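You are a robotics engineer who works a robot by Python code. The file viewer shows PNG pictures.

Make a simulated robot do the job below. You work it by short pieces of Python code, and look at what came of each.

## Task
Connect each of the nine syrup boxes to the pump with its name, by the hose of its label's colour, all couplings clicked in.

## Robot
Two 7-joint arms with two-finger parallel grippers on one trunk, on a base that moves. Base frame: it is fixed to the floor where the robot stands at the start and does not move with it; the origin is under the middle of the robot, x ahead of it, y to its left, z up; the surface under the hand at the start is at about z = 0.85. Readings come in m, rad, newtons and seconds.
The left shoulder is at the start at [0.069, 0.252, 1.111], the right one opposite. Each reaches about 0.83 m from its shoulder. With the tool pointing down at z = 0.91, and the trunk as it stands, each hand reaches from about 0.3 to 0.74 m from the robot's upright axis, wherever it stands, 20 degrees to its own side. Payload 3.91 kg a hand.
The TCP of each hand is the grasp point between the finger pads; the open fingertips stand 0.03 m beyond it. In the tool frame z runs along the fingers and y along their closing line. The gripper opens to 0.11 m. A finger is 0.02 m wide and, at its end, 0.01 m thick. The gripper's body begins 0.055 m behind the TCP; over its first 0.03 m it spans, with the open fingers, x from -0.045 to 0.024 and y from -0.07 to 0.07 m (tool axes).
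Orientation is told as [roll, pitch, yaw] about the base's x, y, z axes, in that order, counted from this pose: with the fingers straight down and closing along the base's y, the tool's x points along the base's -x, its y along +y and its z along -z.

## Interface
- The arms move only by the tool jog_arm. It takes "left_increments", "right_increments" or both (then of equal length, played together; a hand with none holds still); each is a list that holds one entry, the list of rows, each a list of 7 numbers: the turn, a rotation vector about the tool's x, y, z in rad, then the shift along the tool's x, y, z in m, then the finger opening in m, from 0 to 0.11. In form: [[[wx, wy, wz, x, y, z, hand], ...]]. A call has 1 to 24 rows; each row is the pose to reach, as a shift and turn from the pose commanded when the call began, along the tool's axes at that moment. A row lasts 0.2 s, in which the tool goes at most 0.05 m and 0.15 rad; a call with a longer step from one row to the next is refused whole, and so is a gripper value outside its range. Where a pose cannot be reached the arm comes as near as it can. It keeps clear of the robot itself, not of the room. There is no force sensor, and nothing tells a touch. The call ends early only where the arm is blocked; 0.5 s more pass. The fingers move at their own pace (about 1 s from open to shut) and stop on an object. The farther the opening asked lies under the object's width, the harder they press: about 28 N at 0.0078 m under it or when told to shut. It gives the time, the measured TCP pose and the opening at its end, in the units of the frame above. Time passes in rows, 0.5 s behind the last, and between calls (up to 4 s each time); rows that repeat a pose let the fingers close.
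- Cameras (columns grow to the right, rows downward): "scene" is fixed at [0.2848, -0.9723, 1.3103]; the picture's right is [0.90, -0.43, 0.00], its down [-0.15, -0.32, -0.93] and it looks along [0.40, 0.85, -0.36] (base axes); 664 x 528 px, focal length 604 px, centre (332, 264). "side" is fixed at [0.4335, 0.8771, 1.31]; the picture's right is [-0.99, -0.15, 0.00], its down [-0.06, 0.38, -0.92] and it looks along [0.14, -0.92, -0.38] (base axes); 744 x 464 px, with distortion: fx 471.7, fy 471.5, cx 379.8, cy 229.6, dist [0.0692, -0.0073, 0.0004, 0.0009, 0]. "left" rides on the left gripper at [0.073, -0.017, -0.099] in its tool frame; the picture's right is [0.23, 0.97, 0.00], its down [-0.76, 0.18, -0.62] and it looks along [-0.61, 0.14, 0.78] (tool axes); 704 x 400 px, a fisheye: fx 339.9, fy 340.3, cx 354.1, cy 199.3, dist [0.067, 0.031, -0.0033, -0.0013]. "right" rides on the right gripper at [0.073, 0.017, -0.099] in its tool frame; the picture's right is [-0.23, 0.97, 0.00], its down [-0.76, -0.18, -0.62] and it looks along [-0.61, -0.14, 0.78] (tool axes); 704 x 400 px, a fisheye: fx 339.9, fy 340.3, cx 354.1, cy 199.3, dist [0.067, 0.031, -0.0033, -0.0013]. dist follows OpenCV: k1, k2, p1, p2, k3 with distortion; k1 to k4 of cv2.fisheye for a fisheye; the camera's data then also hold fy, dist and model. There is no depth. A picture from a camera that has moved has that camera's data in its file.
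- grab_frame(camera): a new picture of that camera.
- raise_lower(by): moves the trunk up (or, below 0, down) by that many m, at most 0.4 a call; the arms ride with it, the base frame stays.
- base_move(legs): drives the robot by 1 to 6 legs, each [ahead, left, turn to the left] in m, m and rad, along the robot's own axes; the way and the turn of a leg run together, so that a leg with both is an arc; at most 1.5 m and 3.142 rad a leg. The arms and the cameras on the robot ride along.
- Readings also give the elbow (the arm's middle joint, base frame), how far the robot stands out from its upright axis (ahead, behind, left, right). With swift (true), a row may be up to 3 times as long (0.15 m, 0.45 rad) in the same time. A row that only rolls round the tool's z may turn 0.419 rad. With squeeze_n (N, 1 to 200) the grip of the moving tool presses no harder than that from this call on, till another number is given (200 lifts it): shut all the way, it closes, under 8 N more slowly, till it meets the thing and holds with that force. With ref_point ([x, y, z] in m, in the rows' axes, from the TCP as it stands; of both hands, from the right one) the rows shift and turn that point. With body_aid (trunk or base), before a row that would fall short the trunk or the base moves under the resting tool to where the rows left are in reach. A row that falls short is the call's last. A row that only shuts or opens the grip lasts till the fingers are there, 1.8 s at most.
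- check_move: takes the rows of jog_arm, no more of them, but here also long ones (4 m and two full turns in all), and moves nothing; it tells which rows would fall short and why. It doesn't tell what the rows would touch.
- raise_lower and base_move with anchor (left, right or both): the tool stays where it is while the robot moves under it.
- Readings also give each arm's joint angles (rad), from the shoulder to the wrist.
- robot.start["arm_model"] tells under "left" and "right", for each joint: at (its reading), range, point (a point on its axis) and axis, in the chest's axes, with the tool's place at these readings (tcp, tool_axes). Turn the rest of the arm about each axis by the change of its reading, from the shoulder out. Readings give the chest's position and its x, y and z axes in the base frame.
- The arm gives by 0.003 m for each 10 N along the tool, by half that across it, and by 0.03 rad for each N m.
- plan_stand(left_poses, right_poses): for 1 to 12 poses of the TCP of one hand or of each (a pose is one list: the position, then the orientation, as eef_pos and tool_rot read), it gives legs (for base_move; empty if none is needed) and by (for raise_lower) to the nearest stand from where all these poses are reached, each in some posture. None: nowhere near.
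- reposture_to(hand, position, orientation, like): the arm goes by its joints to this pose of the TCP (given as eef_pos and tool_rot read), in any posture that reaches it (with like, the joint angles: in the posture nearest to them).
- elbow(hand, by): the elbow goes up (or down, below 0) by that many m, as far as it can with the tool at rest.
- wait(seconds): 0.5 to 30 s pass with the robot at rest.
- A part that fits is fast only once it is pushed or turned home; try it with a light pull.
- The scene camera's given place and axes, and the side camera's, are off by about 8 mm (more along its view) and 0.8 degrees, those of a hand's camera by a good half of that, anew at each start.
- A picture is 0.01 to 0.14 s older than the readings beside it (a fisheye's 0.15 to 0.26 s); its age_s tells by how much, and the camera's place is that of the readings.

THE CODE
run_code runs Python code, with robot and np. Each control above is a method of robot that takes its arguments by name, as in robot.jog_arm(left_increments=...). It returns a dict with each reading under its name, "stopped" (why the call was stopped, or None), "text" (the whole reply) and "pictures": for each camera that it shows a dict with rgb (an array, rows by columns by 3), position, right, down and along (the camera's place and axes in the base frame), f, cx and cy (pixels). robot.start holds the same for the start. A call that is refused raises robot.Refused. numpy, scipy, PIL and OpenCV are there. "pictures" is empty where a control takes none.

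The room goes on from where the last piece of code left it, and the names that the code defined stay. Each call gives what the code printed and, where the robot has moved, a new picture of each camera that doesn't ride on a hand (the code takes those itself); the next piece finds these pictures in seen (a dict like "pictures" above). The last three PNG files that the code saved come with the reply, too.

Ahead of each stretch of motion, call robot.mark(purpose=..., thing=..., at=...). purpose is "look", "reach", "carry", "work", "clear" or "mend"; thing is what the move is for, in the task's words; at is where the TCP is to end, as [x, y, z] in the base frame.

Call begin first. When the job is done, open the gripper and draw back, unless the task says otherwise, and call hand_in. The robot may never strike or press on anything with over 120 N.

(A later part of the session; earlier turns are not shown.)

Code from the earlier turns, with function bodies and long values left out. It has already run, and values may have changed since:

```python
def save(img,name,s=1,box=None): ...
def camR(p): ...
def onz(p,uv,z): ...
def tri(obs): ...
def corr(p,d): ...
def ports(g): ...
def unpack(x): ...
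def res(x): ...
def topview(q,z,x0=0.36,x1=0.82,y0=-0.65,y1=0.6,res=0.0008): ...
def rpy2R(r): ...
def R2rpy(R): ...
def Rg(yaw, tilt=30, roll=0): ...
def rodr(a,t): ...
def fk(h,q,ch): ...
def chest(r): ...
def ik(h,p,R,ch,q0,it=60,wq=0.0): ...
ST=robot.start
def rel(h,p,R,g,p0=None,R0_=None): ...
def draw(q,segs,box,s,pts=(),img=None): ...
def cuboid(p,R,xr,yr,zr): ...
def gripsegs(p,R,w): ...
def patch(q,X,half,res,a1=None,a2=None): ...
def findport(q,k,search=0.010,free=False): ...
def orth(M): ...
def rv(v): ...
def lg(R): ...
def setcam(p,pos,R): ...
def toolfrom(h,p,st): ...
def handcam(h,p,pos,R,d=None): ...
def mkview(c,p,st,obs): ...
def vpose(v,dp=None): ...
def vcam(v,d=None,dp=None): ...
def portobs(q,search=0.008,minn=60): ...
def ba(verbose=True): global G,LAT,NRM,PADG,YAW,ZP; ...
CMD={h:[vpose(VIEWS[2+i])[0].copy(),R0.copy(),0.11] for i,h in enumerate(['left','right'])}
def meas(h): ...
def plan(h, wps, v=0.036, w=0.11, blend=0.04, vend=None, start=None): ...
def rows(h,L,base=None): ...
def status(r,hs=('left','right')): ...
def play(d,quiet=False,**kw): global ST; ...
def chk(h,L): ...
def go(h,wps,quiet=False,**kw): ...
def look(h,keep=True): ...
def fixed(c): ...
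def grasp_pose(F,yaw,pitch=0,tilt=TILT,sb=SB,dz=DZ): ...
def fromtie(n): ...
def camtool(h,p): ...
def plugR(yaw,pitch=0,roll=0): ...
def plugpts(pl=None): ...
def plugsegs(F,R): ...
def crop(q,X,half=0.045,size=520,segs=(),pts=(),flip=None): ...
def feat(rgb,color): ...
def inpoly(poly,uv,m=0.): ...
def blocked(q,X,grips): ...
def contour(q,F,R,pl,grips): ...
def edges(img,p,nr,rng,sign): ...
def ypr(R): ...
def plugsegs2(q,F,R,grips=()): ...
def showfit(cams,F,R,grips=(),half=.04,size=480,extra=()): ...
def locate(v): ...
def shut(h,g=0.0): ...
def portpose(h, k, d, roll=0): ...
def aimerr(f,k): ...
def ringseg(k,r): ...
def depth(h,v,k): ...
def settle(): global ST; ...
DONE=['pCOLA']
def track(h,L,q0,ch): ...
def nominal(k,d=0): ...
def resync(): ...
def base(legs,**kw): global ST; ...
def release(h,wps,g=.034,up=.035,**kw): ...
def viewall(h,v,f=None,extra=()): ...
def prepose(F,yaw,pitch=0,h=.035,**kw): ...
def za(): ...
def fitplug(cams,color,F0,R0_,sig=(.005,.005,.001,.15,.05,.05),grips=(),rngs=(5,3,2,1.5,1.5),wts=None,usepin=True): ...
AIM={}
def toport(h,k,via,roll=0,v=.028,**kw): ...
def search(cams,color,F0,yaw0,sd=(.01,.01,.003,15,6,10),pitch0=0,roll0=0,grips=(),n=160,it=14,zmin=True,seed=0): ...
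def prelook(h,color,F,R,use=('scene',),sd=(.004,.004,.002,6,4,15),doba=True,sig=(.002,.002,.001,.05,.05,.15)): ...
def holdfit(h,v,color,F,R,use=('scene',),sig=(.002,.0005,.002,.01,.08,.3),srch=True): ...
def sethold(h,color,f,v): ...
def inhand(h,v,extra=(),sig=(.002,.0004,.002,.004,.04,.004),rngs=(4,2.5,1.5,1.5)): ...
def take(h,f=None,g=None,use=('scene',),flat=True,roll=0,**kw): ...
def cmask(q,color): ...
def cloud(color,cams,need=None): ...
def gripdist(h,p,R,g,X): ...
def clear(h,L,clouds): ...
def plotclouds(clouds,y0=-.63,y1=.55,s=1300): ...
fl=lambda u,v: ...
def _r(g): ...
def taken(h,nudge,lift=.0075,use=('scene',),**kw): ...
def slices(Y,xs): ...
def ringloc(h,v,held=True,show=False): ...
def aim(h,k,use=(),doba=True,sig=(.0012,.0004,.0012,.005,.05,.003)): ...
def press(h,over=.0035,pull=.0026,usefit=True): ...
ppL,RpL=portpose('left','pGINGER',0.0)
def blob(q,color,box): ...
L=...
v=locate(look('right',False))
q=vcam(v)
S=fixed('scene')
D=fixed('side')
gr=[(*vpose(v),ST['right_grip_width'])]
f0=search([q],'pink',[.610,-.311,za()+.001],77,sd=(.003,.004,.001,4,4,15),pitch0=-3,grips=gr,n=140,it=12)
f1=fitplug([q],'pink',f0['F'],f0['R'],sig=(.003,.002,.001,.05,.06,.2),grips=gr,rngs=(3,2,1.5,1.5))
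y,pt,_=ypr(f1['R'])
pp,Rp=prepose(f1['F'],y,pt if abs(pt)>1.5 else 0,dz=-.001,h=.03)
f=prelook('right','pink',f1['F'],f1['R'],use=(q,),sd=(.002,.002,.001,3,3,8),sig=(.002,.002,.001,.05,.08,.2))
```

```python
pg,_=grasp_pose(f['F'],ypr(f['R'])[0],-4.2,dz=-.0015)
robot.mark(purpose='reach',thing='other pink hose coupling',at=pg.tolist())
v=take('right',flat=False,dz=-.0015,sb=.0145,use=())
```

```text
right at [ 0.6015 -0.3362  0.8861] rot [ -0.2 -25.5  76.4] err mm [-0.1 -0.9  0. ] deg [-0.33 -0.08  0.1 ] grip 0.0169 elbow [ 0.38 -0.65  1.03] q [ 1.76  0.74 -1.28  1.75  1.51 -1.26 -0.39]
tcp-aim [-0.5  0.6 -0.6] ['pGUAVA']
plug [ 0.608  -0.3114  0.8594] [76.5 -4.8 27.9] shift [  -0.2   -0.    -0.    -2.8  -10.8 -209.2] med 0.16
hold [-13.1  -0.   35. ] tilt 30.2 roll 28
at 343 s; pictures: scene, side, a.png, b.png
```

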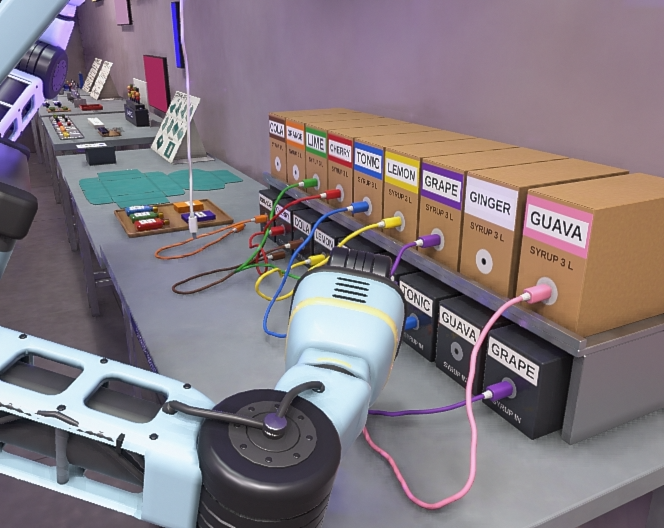

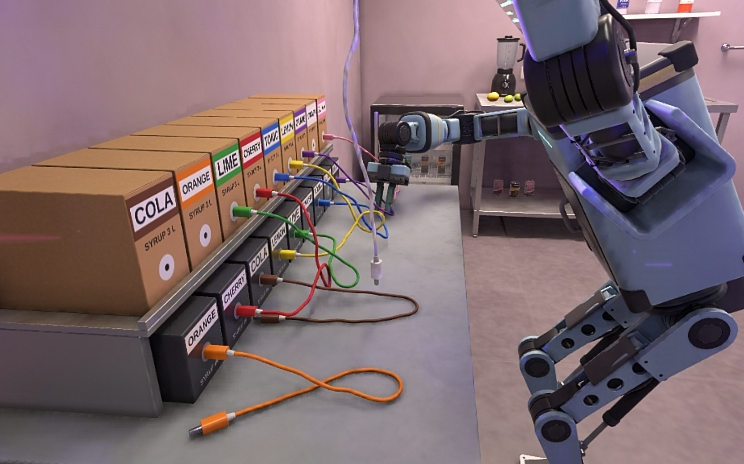

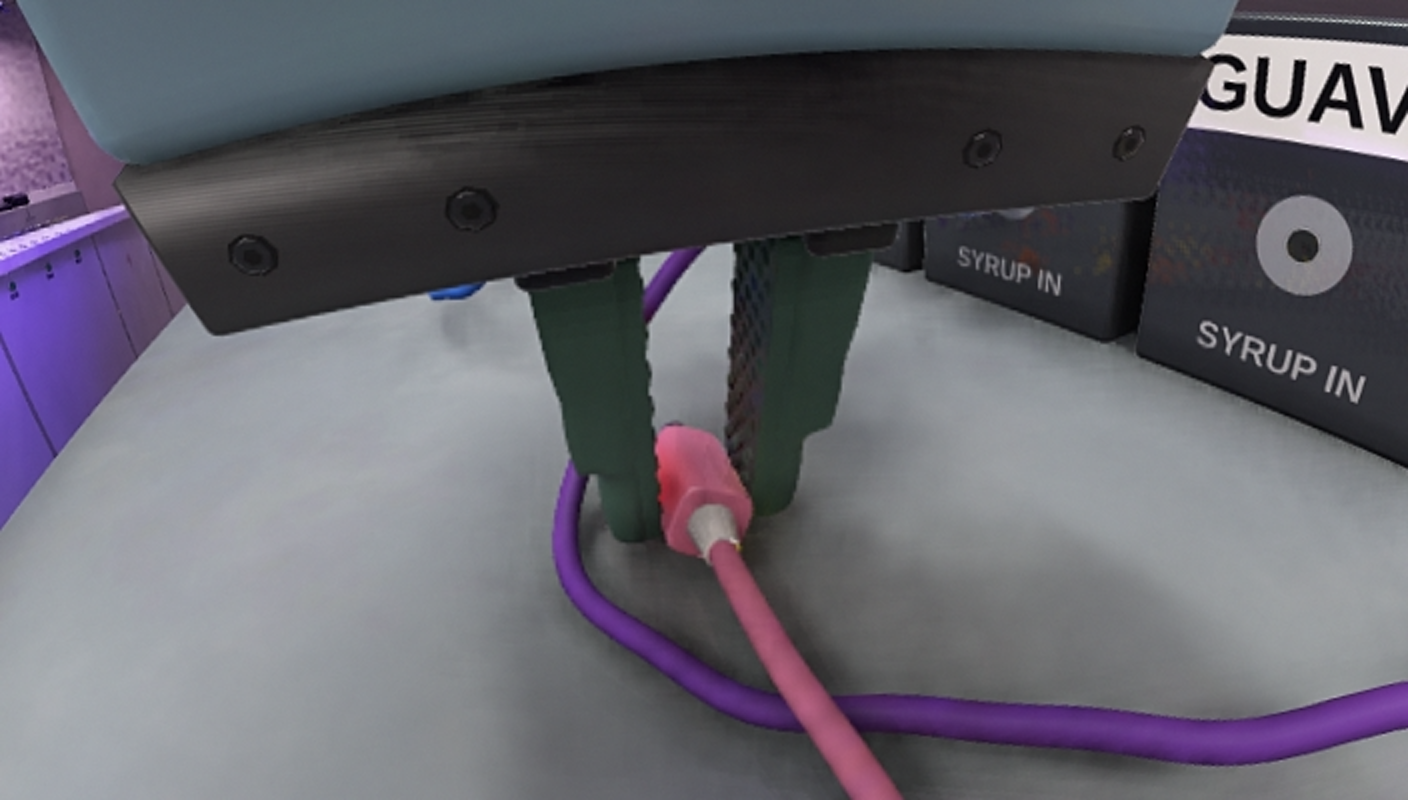

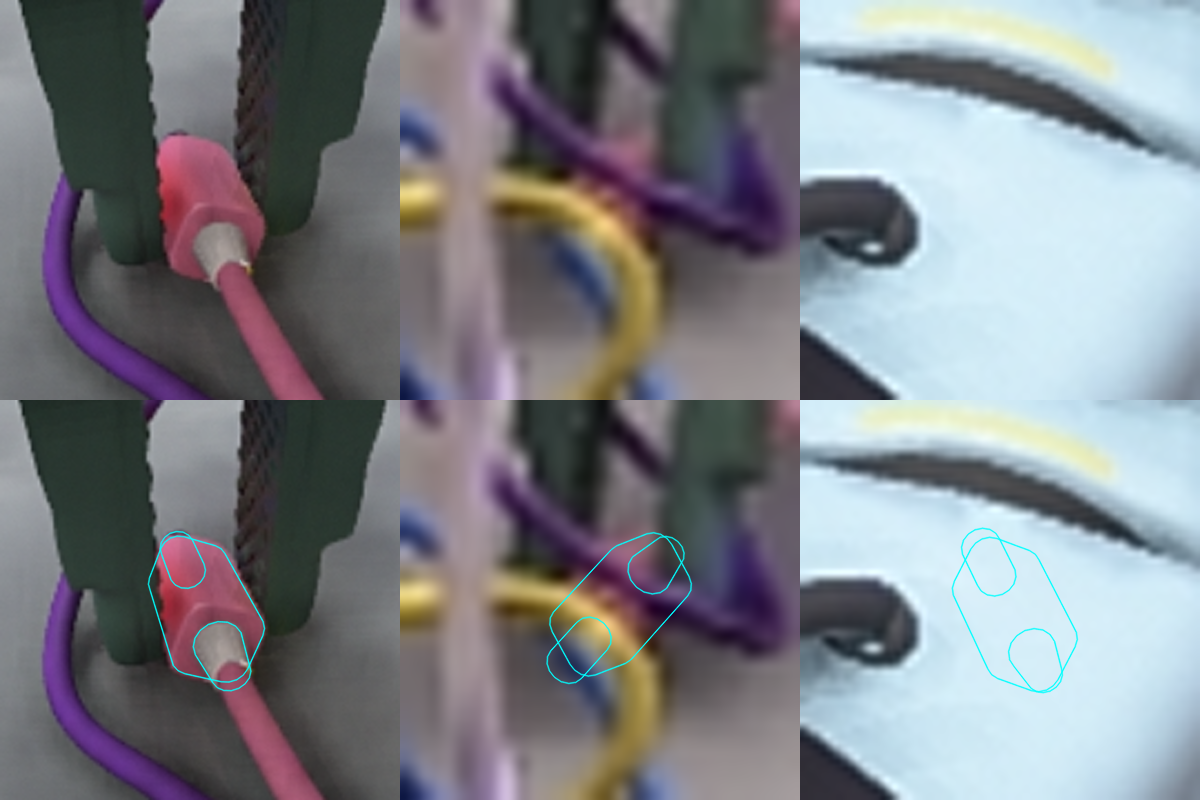

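```python
pp,Rp=portpose('right','pGUAVA',.027)
robot.mark(purpose='carry',thing='pink hose coupling to the GUAVA pump',at=pp.tolist())
p0=CMD['right'][0]
toport('right','pGUAVA',[(p0+[0,-.025,.032],Rg(68,27),0),(np.array([.635,-.376,.938]),Rg(25),0)],v=.022)
f=aim('right','pGUAVA',use=('scene',))
```

```text
right at [ 0.7109 -0.3783  0.9245] rot [ -0.4 -30.2   1.1] err mm [ 0.6 -1.2  0.6] deg [-0.35  0.01 -0.04] grip 0.0169 elbow [ 0.42 -0.61  1.05] q [ 1.85  0.6  -1.28  1.59  0.96 -1.42  0.93]
rings [('pGINGER', 22), ('pTONIC', 33), ('pGUAVA', 16), ('pGRAPE', 33)] tip moved [ 0.3  -1.31 -0.06] bias -0.07 med 0.09
ports [] dp [ 0.3 -1.3 -0.1  0.8  0.  -0.4] act-cmd [-0.2 -2.   0.4]
aim by hold [-13.5  -2.1   0.4] by fit [-13.8  -2.4   0.7] [ 0.8  0.4 23.4] shift [ -0.3  -0.1   0.3   0.2   7.7 -74.9] bias [1.2 0.4 0.3 0.1] med 0.15
at 347 s; pictures: scene, side, a.png, b.png
```

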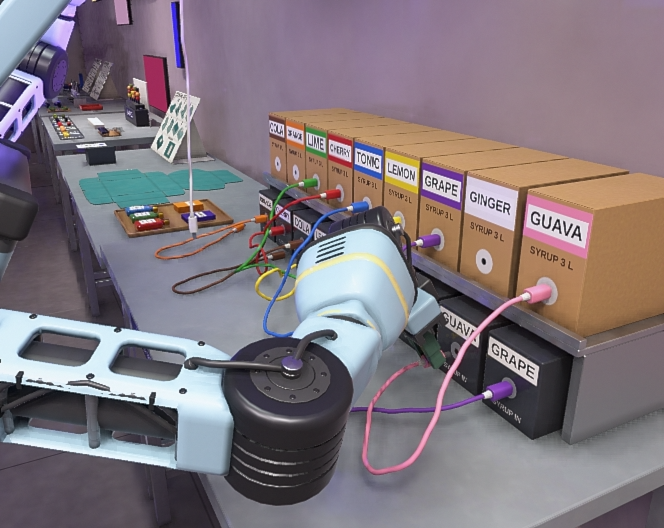

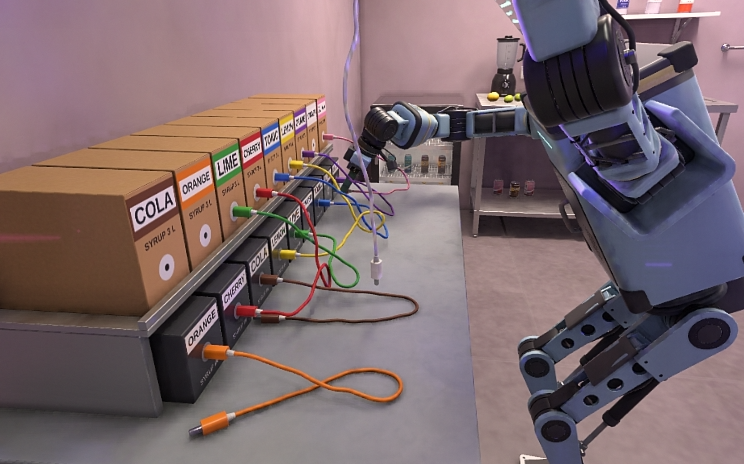

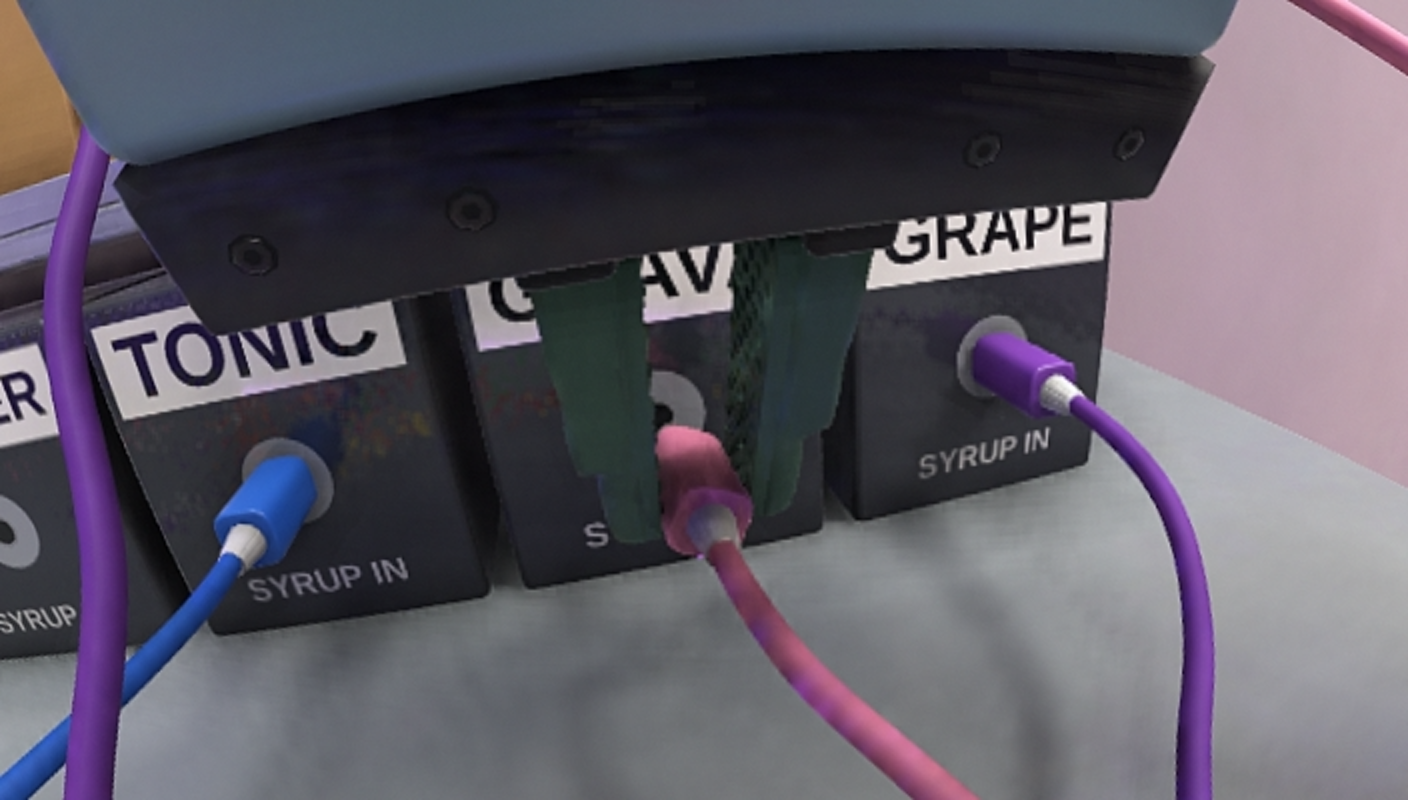

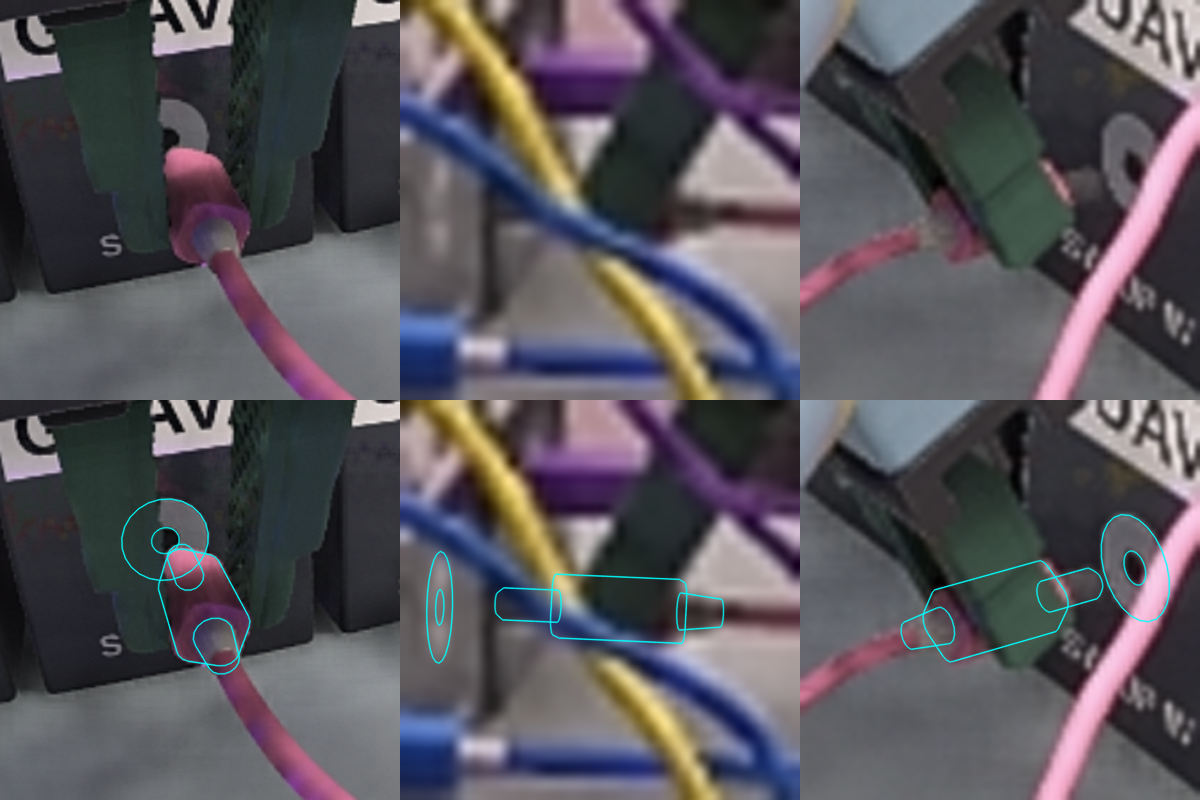

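```python
ok=press('right'); save(vcam(AIM['right']['v2'])['rgb'][::-1,::-1],'a.png',2)
```

```text
hold [-12.9  -0.3  34.7] tilt 29.8 roll 24
pressed: reading from seat [ 1.8 -1.4  1.8]
rings [('pTONIC', 33), ('pGUAVA', 10), ('pGRAPE', 33)] tip moved [-0.27 -0.25 -0.64] bias 0.02 med 0.09
pulled by 2.6: reading [ 1.3 -1.6  1.3] face by ports [-0.4 -0.2  0.2] [] slip [-0.   0.   0.1 -0.4  4.6 10.1] grip 0.0169
at 350 s; pictures: scene, side, b.png, a.png
```

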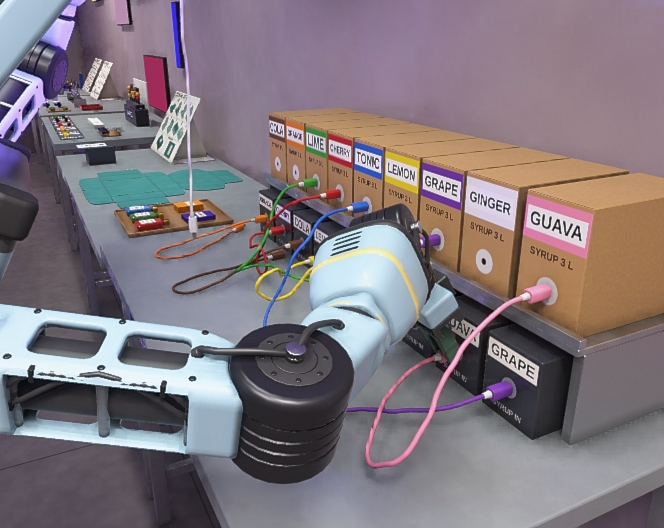

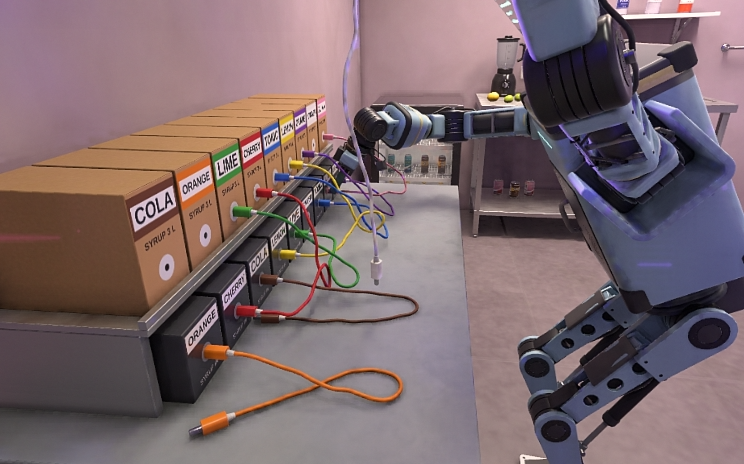

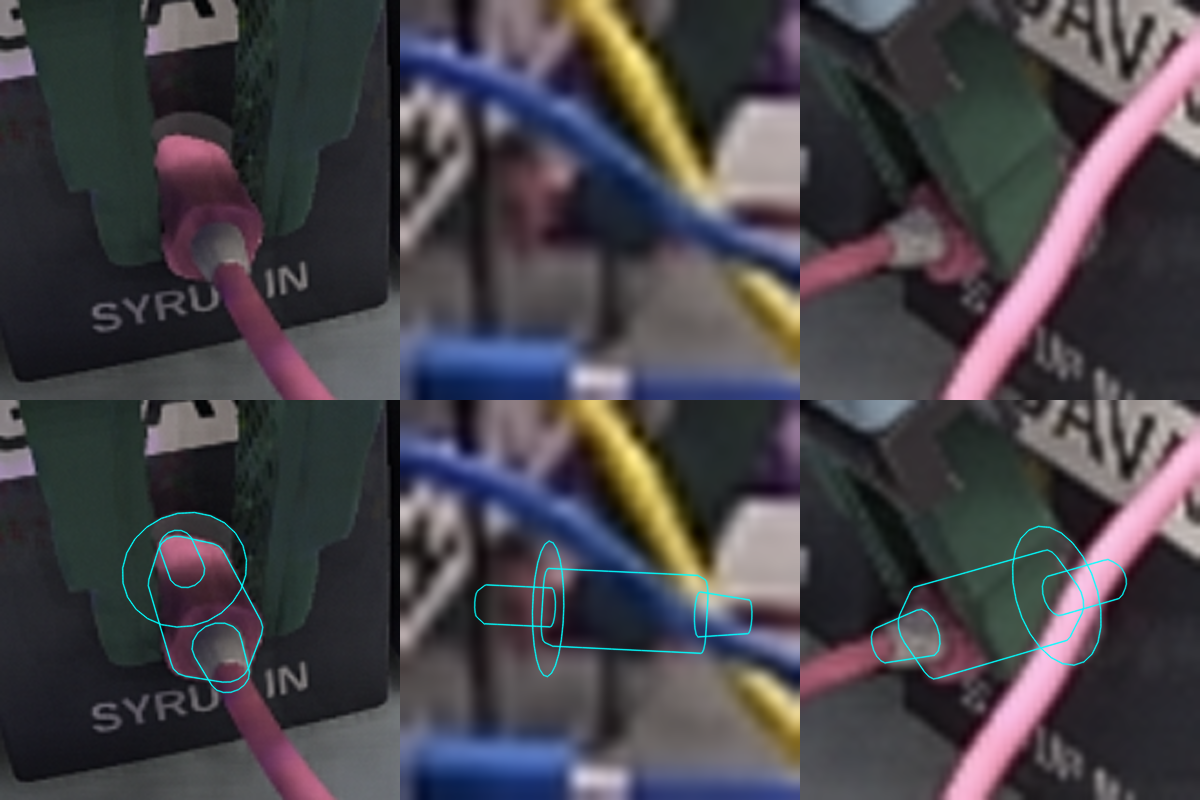

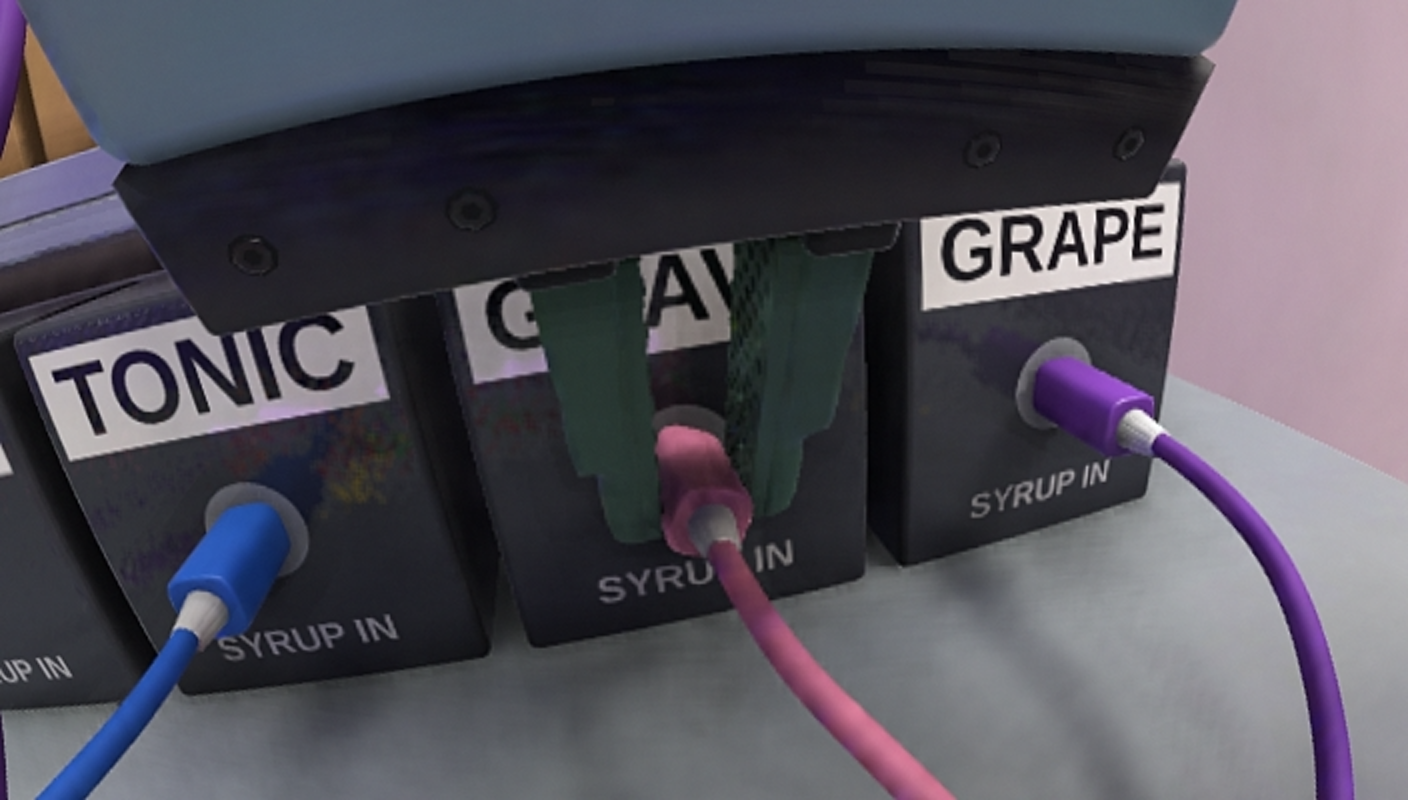

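```python
DONE.append('pGUAVA')
robot.mark(purpose='clear',thing='pink hose coupling',at=[.60,-.54,1.22])
L=release('right',[(np.array([.675,-.385,1.02]),Rg(0),.028),(np.array([.63,-.46,1.15]),Rg(-10),.028),(np.array([.60,-.54,1.22]),Rg(-20,35),.028)],g=.028,v=.036)
play({'right':L})
vel=np.convolve(np.ones(7),np.ones(14)); u=np.cumsum(vel)/vel.sum()
p0,R0_,_=CMD['left']; p1=np.array([.535,-.32,1.49]); R1_=Rg(-60,67); w=lg(R0_.T@R1_)
LL=[(p0+(p1-p0)*np.array([min(1,t*1.6)**.8 if t<.625 else 1,t,t]),R0_@rv(w*min(1,t*1.25)),0) for t in u]
LL=[(p0+(p1-p0)*t,R0_@rv(w*min(1,t*1.2)),0) for t in u]
W=[(np.array([.535,-.32,1.40]),R1_,0),(np.array([.535,-.25,1.33]),Rg(-52,60),0),(np.array([.555,-.19,1.22]),Rg(-35,48),0),(np.array([.62,-.20,1.10]),Rg(-10,35),0),(np.array([.675,-.207,1.0]),RpL,0),(ppL,RpL,0)]
print(chk('left',LL)); print(chk('left',LL[3::4]+plan('left',W,start=LL[-1])))
S=fixed('scene'); D=fixed('side'); print(tri([(S,np.array([193.,226])),(D,np.array([376.5,269.5]))]))
```

```text
right at [ 0.5995 -0.5411  1.2204] rot [ -0.3 -35.2 -19.7] err mm [-0.5 -1.1  0.4] deg [-0.3  -0.14  0.13] grip 0.028 elbow [ 0.32 -0.7   1.21] q [ 2.52  0.94 -1.32  1.74  1.36 -1.86  1.04]
every row is in reach
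every row is in reach
(array([0.5394, 0.1989, 0.9564]), [array([ 0.1, -0.1]), array([0.2, 0.1])])
at 354 s; pictures: scene, side
```

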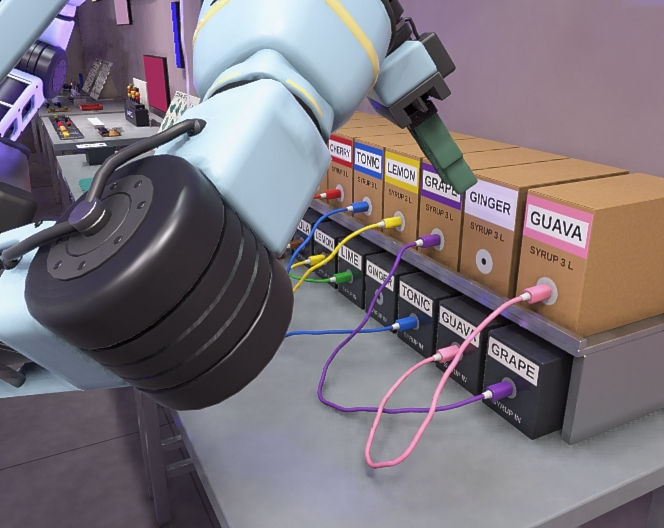

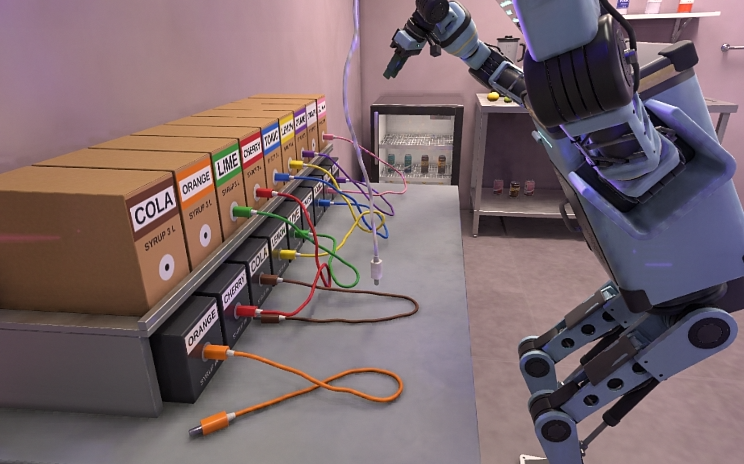

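```python
robot.mark(purpose='carry',thing='white hose: lay its far end on the free front strip, on the way to the GINGER pump',at=[.535,-.32,1.415])
LL2=LL+[(np.array([.535,-.32,z]),R1_,0) for z in (1.478,1.462,1.448,1.438,1.431,1.425,1.420,1.415,1.411)]
play({'left':LL2})
S=fixed('scene'); D=fixed('side'); save(S['rgb'],'a.png',2); save(D['rgb'],'b.png',4,box=(280,40,500,280))
```

```text
left at [ 0.5351 -0.3212  1.414 ] rot [  0.4 -67.2 -60. ] err mm [ 0.1 -1.2  3. ] deg [-0.05 -0.21  0.32] grip 0.0147 elbow [0.43 0.03 1.25] q [ 2.47 -0.04 -0.74  1.29  1.3  -1.35  0.38]
at 361 s; pictures: scene, side, a.png, b.png
```

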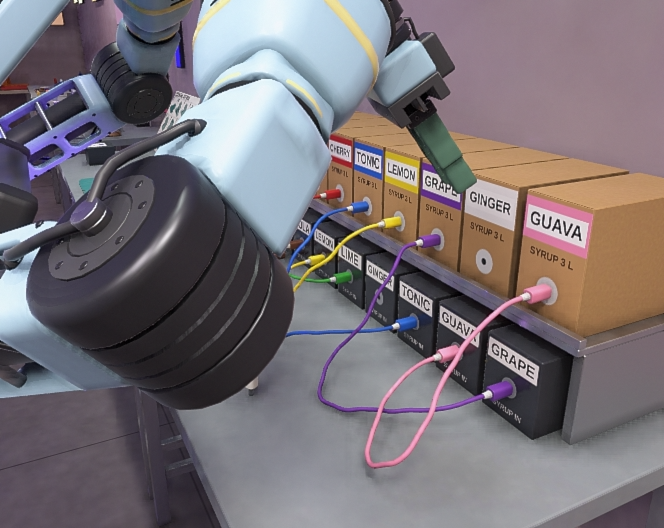

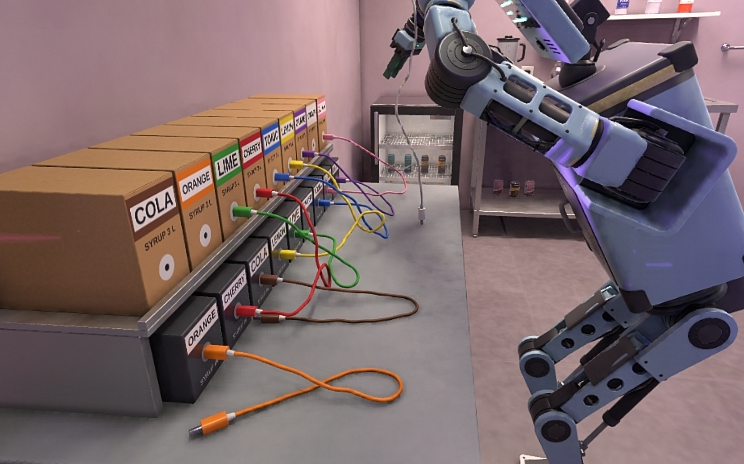

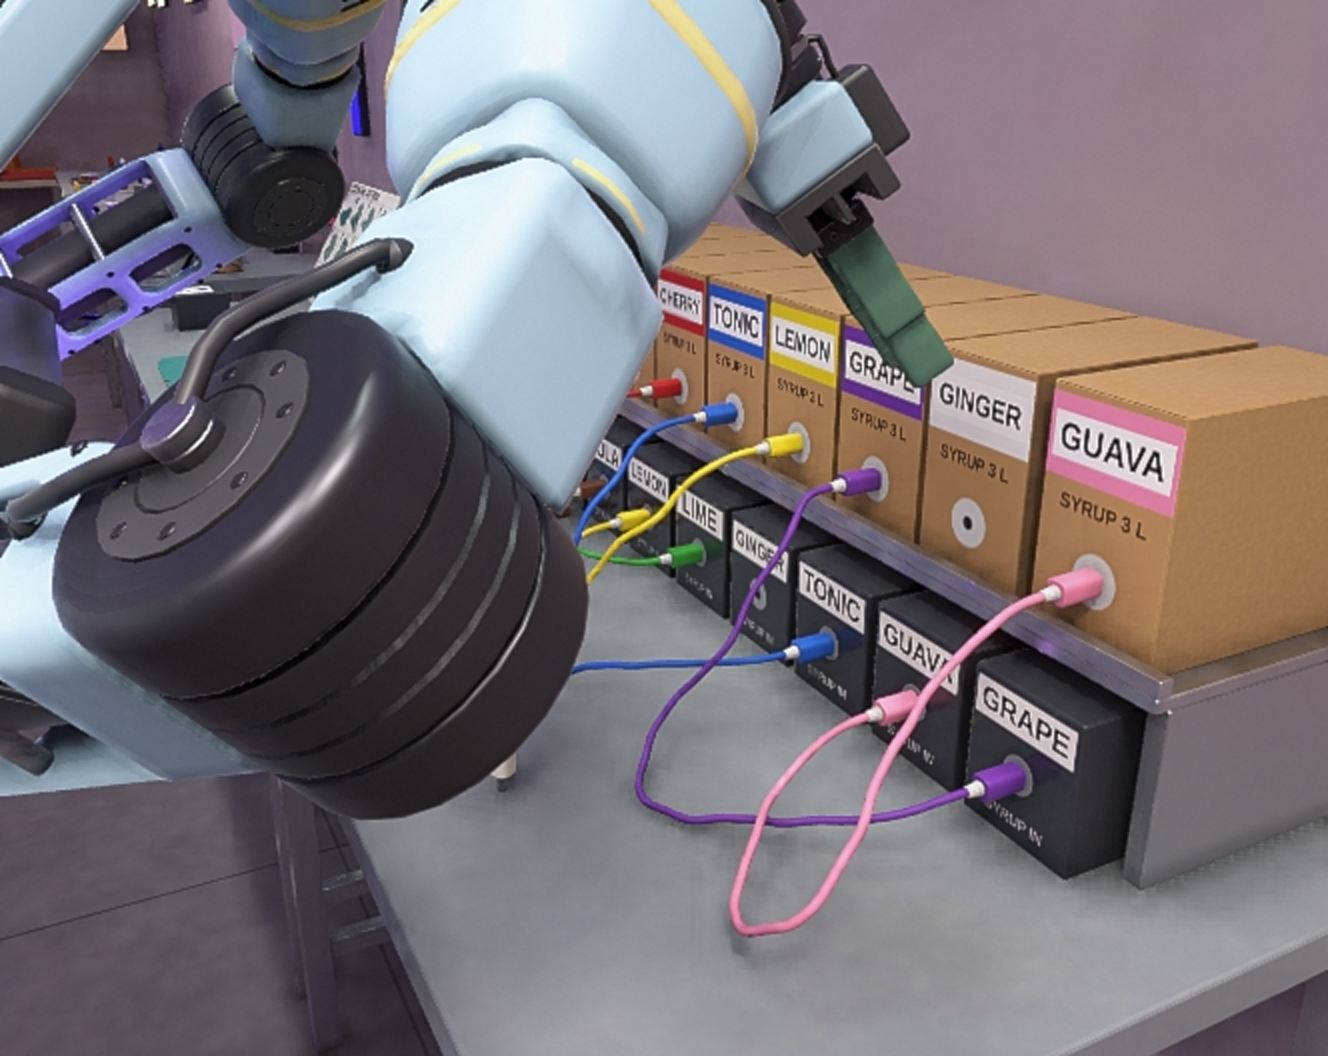

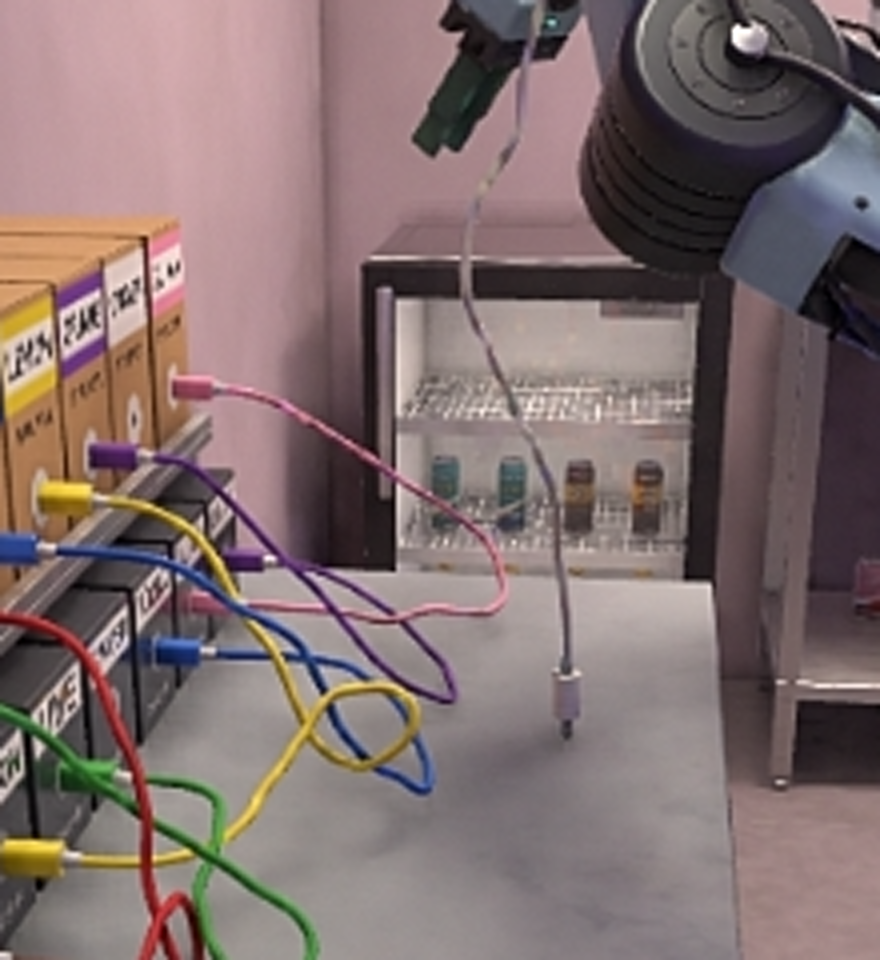

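```python
ppL,RpL=portpose('left','pGINGER',.027)
robot.mark(purpose='carry',thing='white hose coupling to the GINGER pump',at=ppL.tolist())
W=[(np.array([.55,-.225,1.378]),Rg(-47,60),0),(np.array([.575,-.15,1.295]),Rg(-22,48),0),(np.array([.595,-.15,1.19]),Rg(-3,38),0)]
W2=[(np.array([.64,-.195,1.10]),RpL,0),(np.array([.672,-.207,1.02]),RpL,0),(np.array([.675,-.205,.94]),RpL,0),(ppL+[.027,0,0],RpL,0)]
t=chk('left',plan('left',W+W2)); print(t)
if 'every' in t:
    go('left',W,v=.016)
    S=fixed('scene'); D=fixed('side'); save(S['rgb'],'a.png',2); save(D['rgb'],'b.png',4,box=(280,40,500,280))
```

```text
every row is in reach
left at [ 0.594  -0.1532  1.1932] rot [  0.1 -38.   -2.6] err mm [-1.  -3.2  3.2] deg [0.05 0.01 0.4 ] grip 0.0147 elbow [0.43 0.14 1.23] q [ 2.45  0.32 -1.28  1.69  1.32 -1.76  1.27]
at 366 s; pictures: scene, side, a.png, b.png
```

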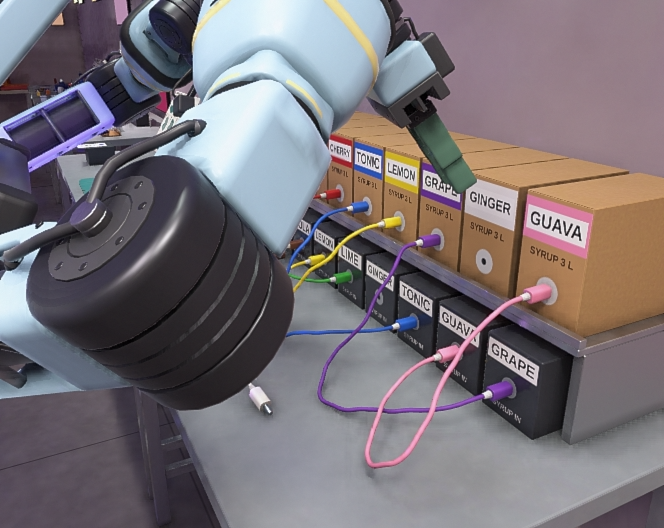

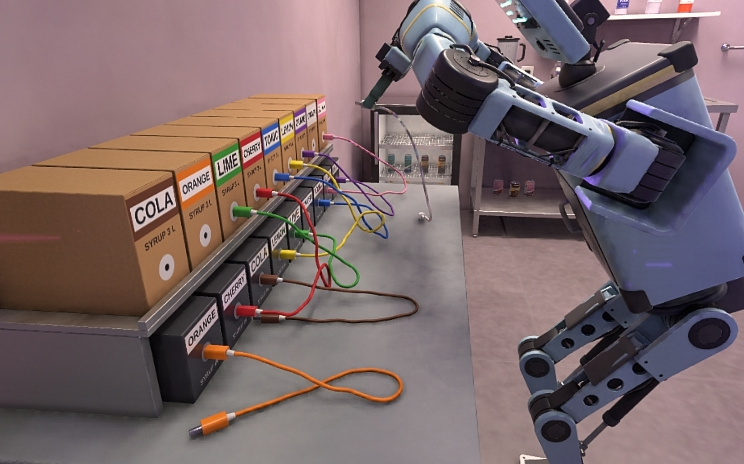

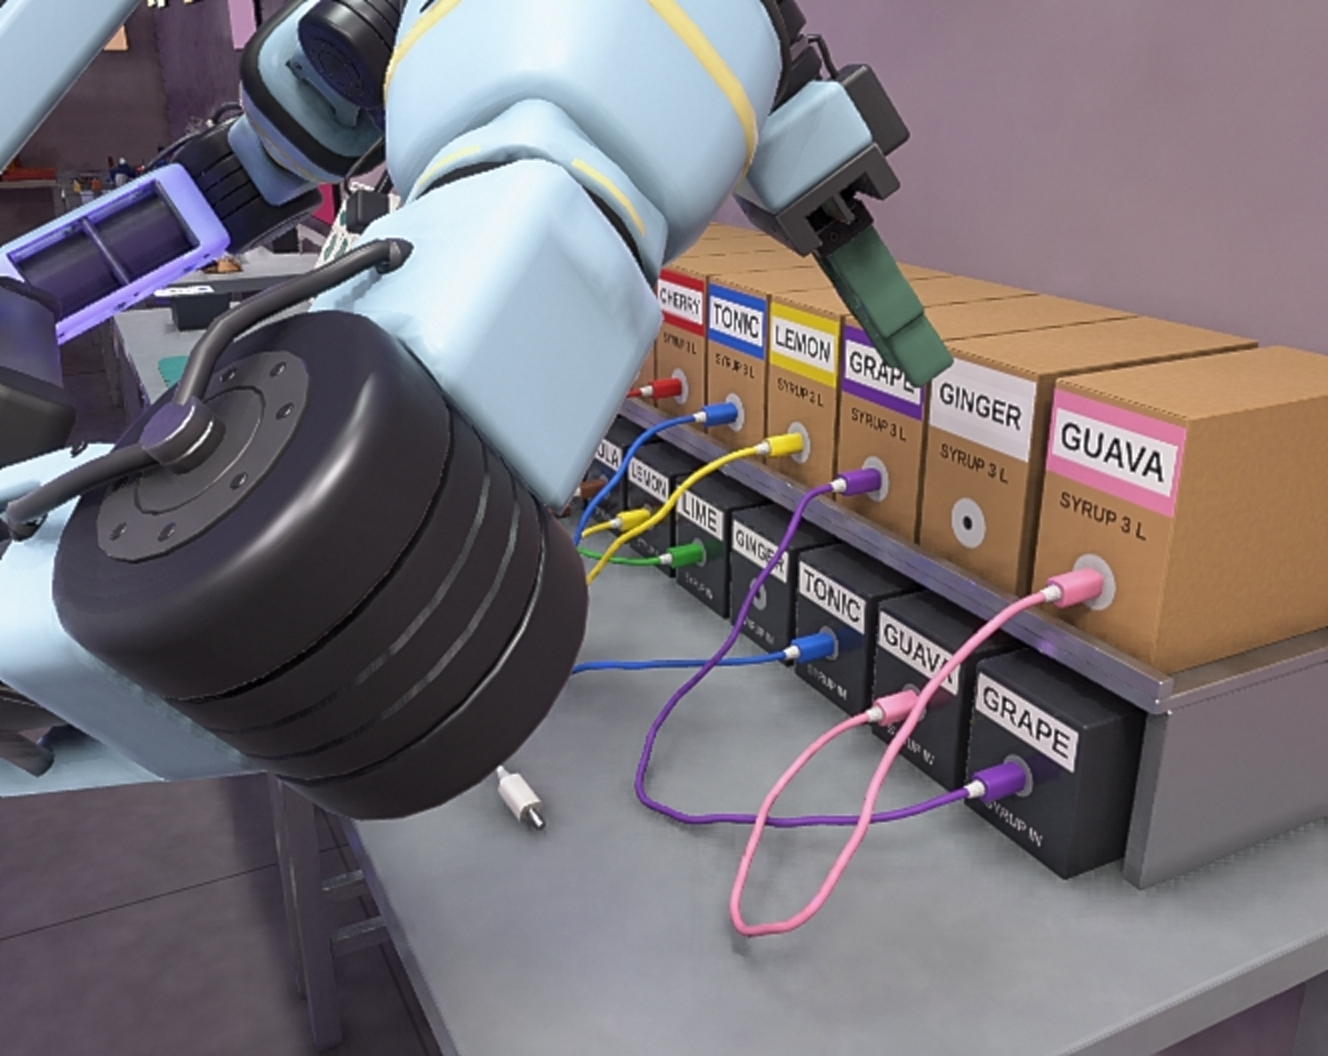

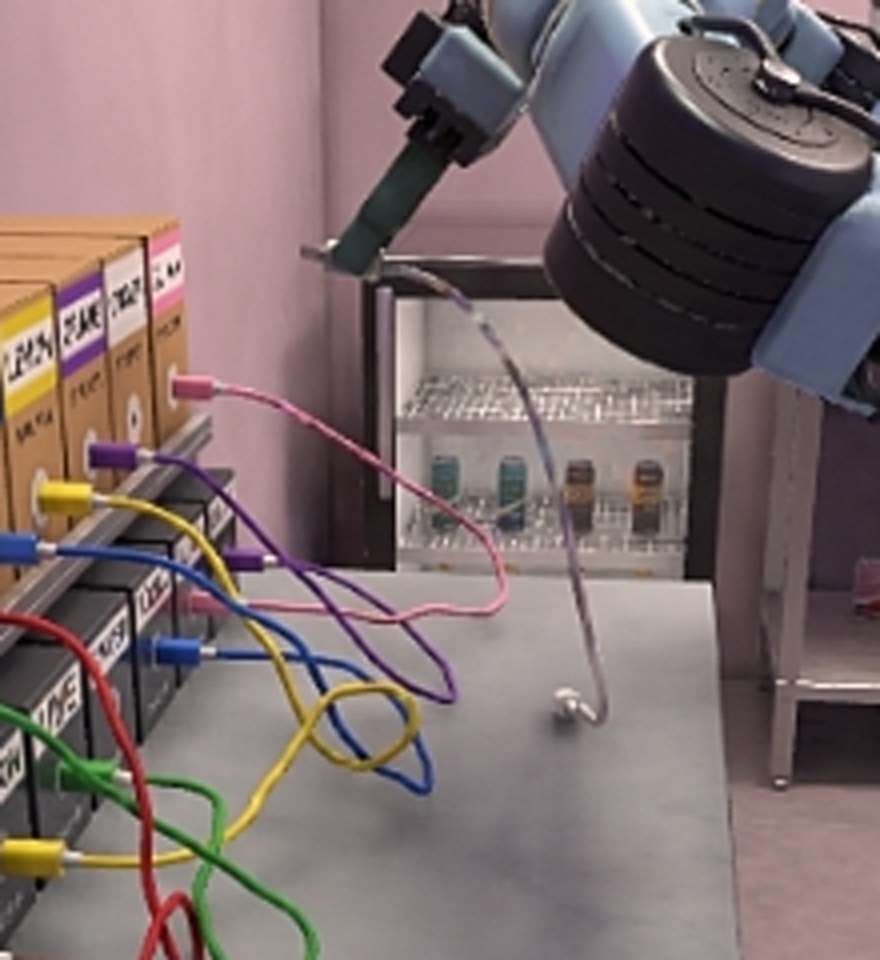

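```python
toport('left','pGINGER',[(np.array([.64,-.20,1.10]),RpL,0),(np.array([.668,-.21,1.02]),RpL,0),(np.array([.672,-.205,.942]),RpL,0)],v=.02,blend=.025)
f=aim('left','pGINGER',use=('scene',))
```

```text
left at [ 0.7066 -0.1684  0.9279] rot [  0.1 -31.1   1.2] err mm [-0.6 -3.7  3.1] deg [ 0.05 -0.19  0.3 ] grip 0.0147 elbow [0.46 0.1  1.09] q [ 2.04  0.21 -1.57  1.37  1.02 -1.36  1.24]
rings [('pLIME', 32), ('pGINGER', 12), ('pTONIC', 33), ('pGUAVA', 30)] tip moved [ 0.18 -1.6  -0.74] bias -0.06 med 0.10
ports [] dp [ 0.2 -1.6 -0.7  0.3  0.1 -0.8] act-cmd [-0.3 -4.6  2.7]
aim by hold [-13.6  -4.4   2.8] by fit [-13.7  -4.2   3.5] [1.1 1.5 0. ] shift [-0.1  0.2  0.4 -0.4 22.9  0. ] bias [1.1 0.  0.3 0. ] med 0.23
at 371 s; pictures: scene, side, a.png, b.png
```

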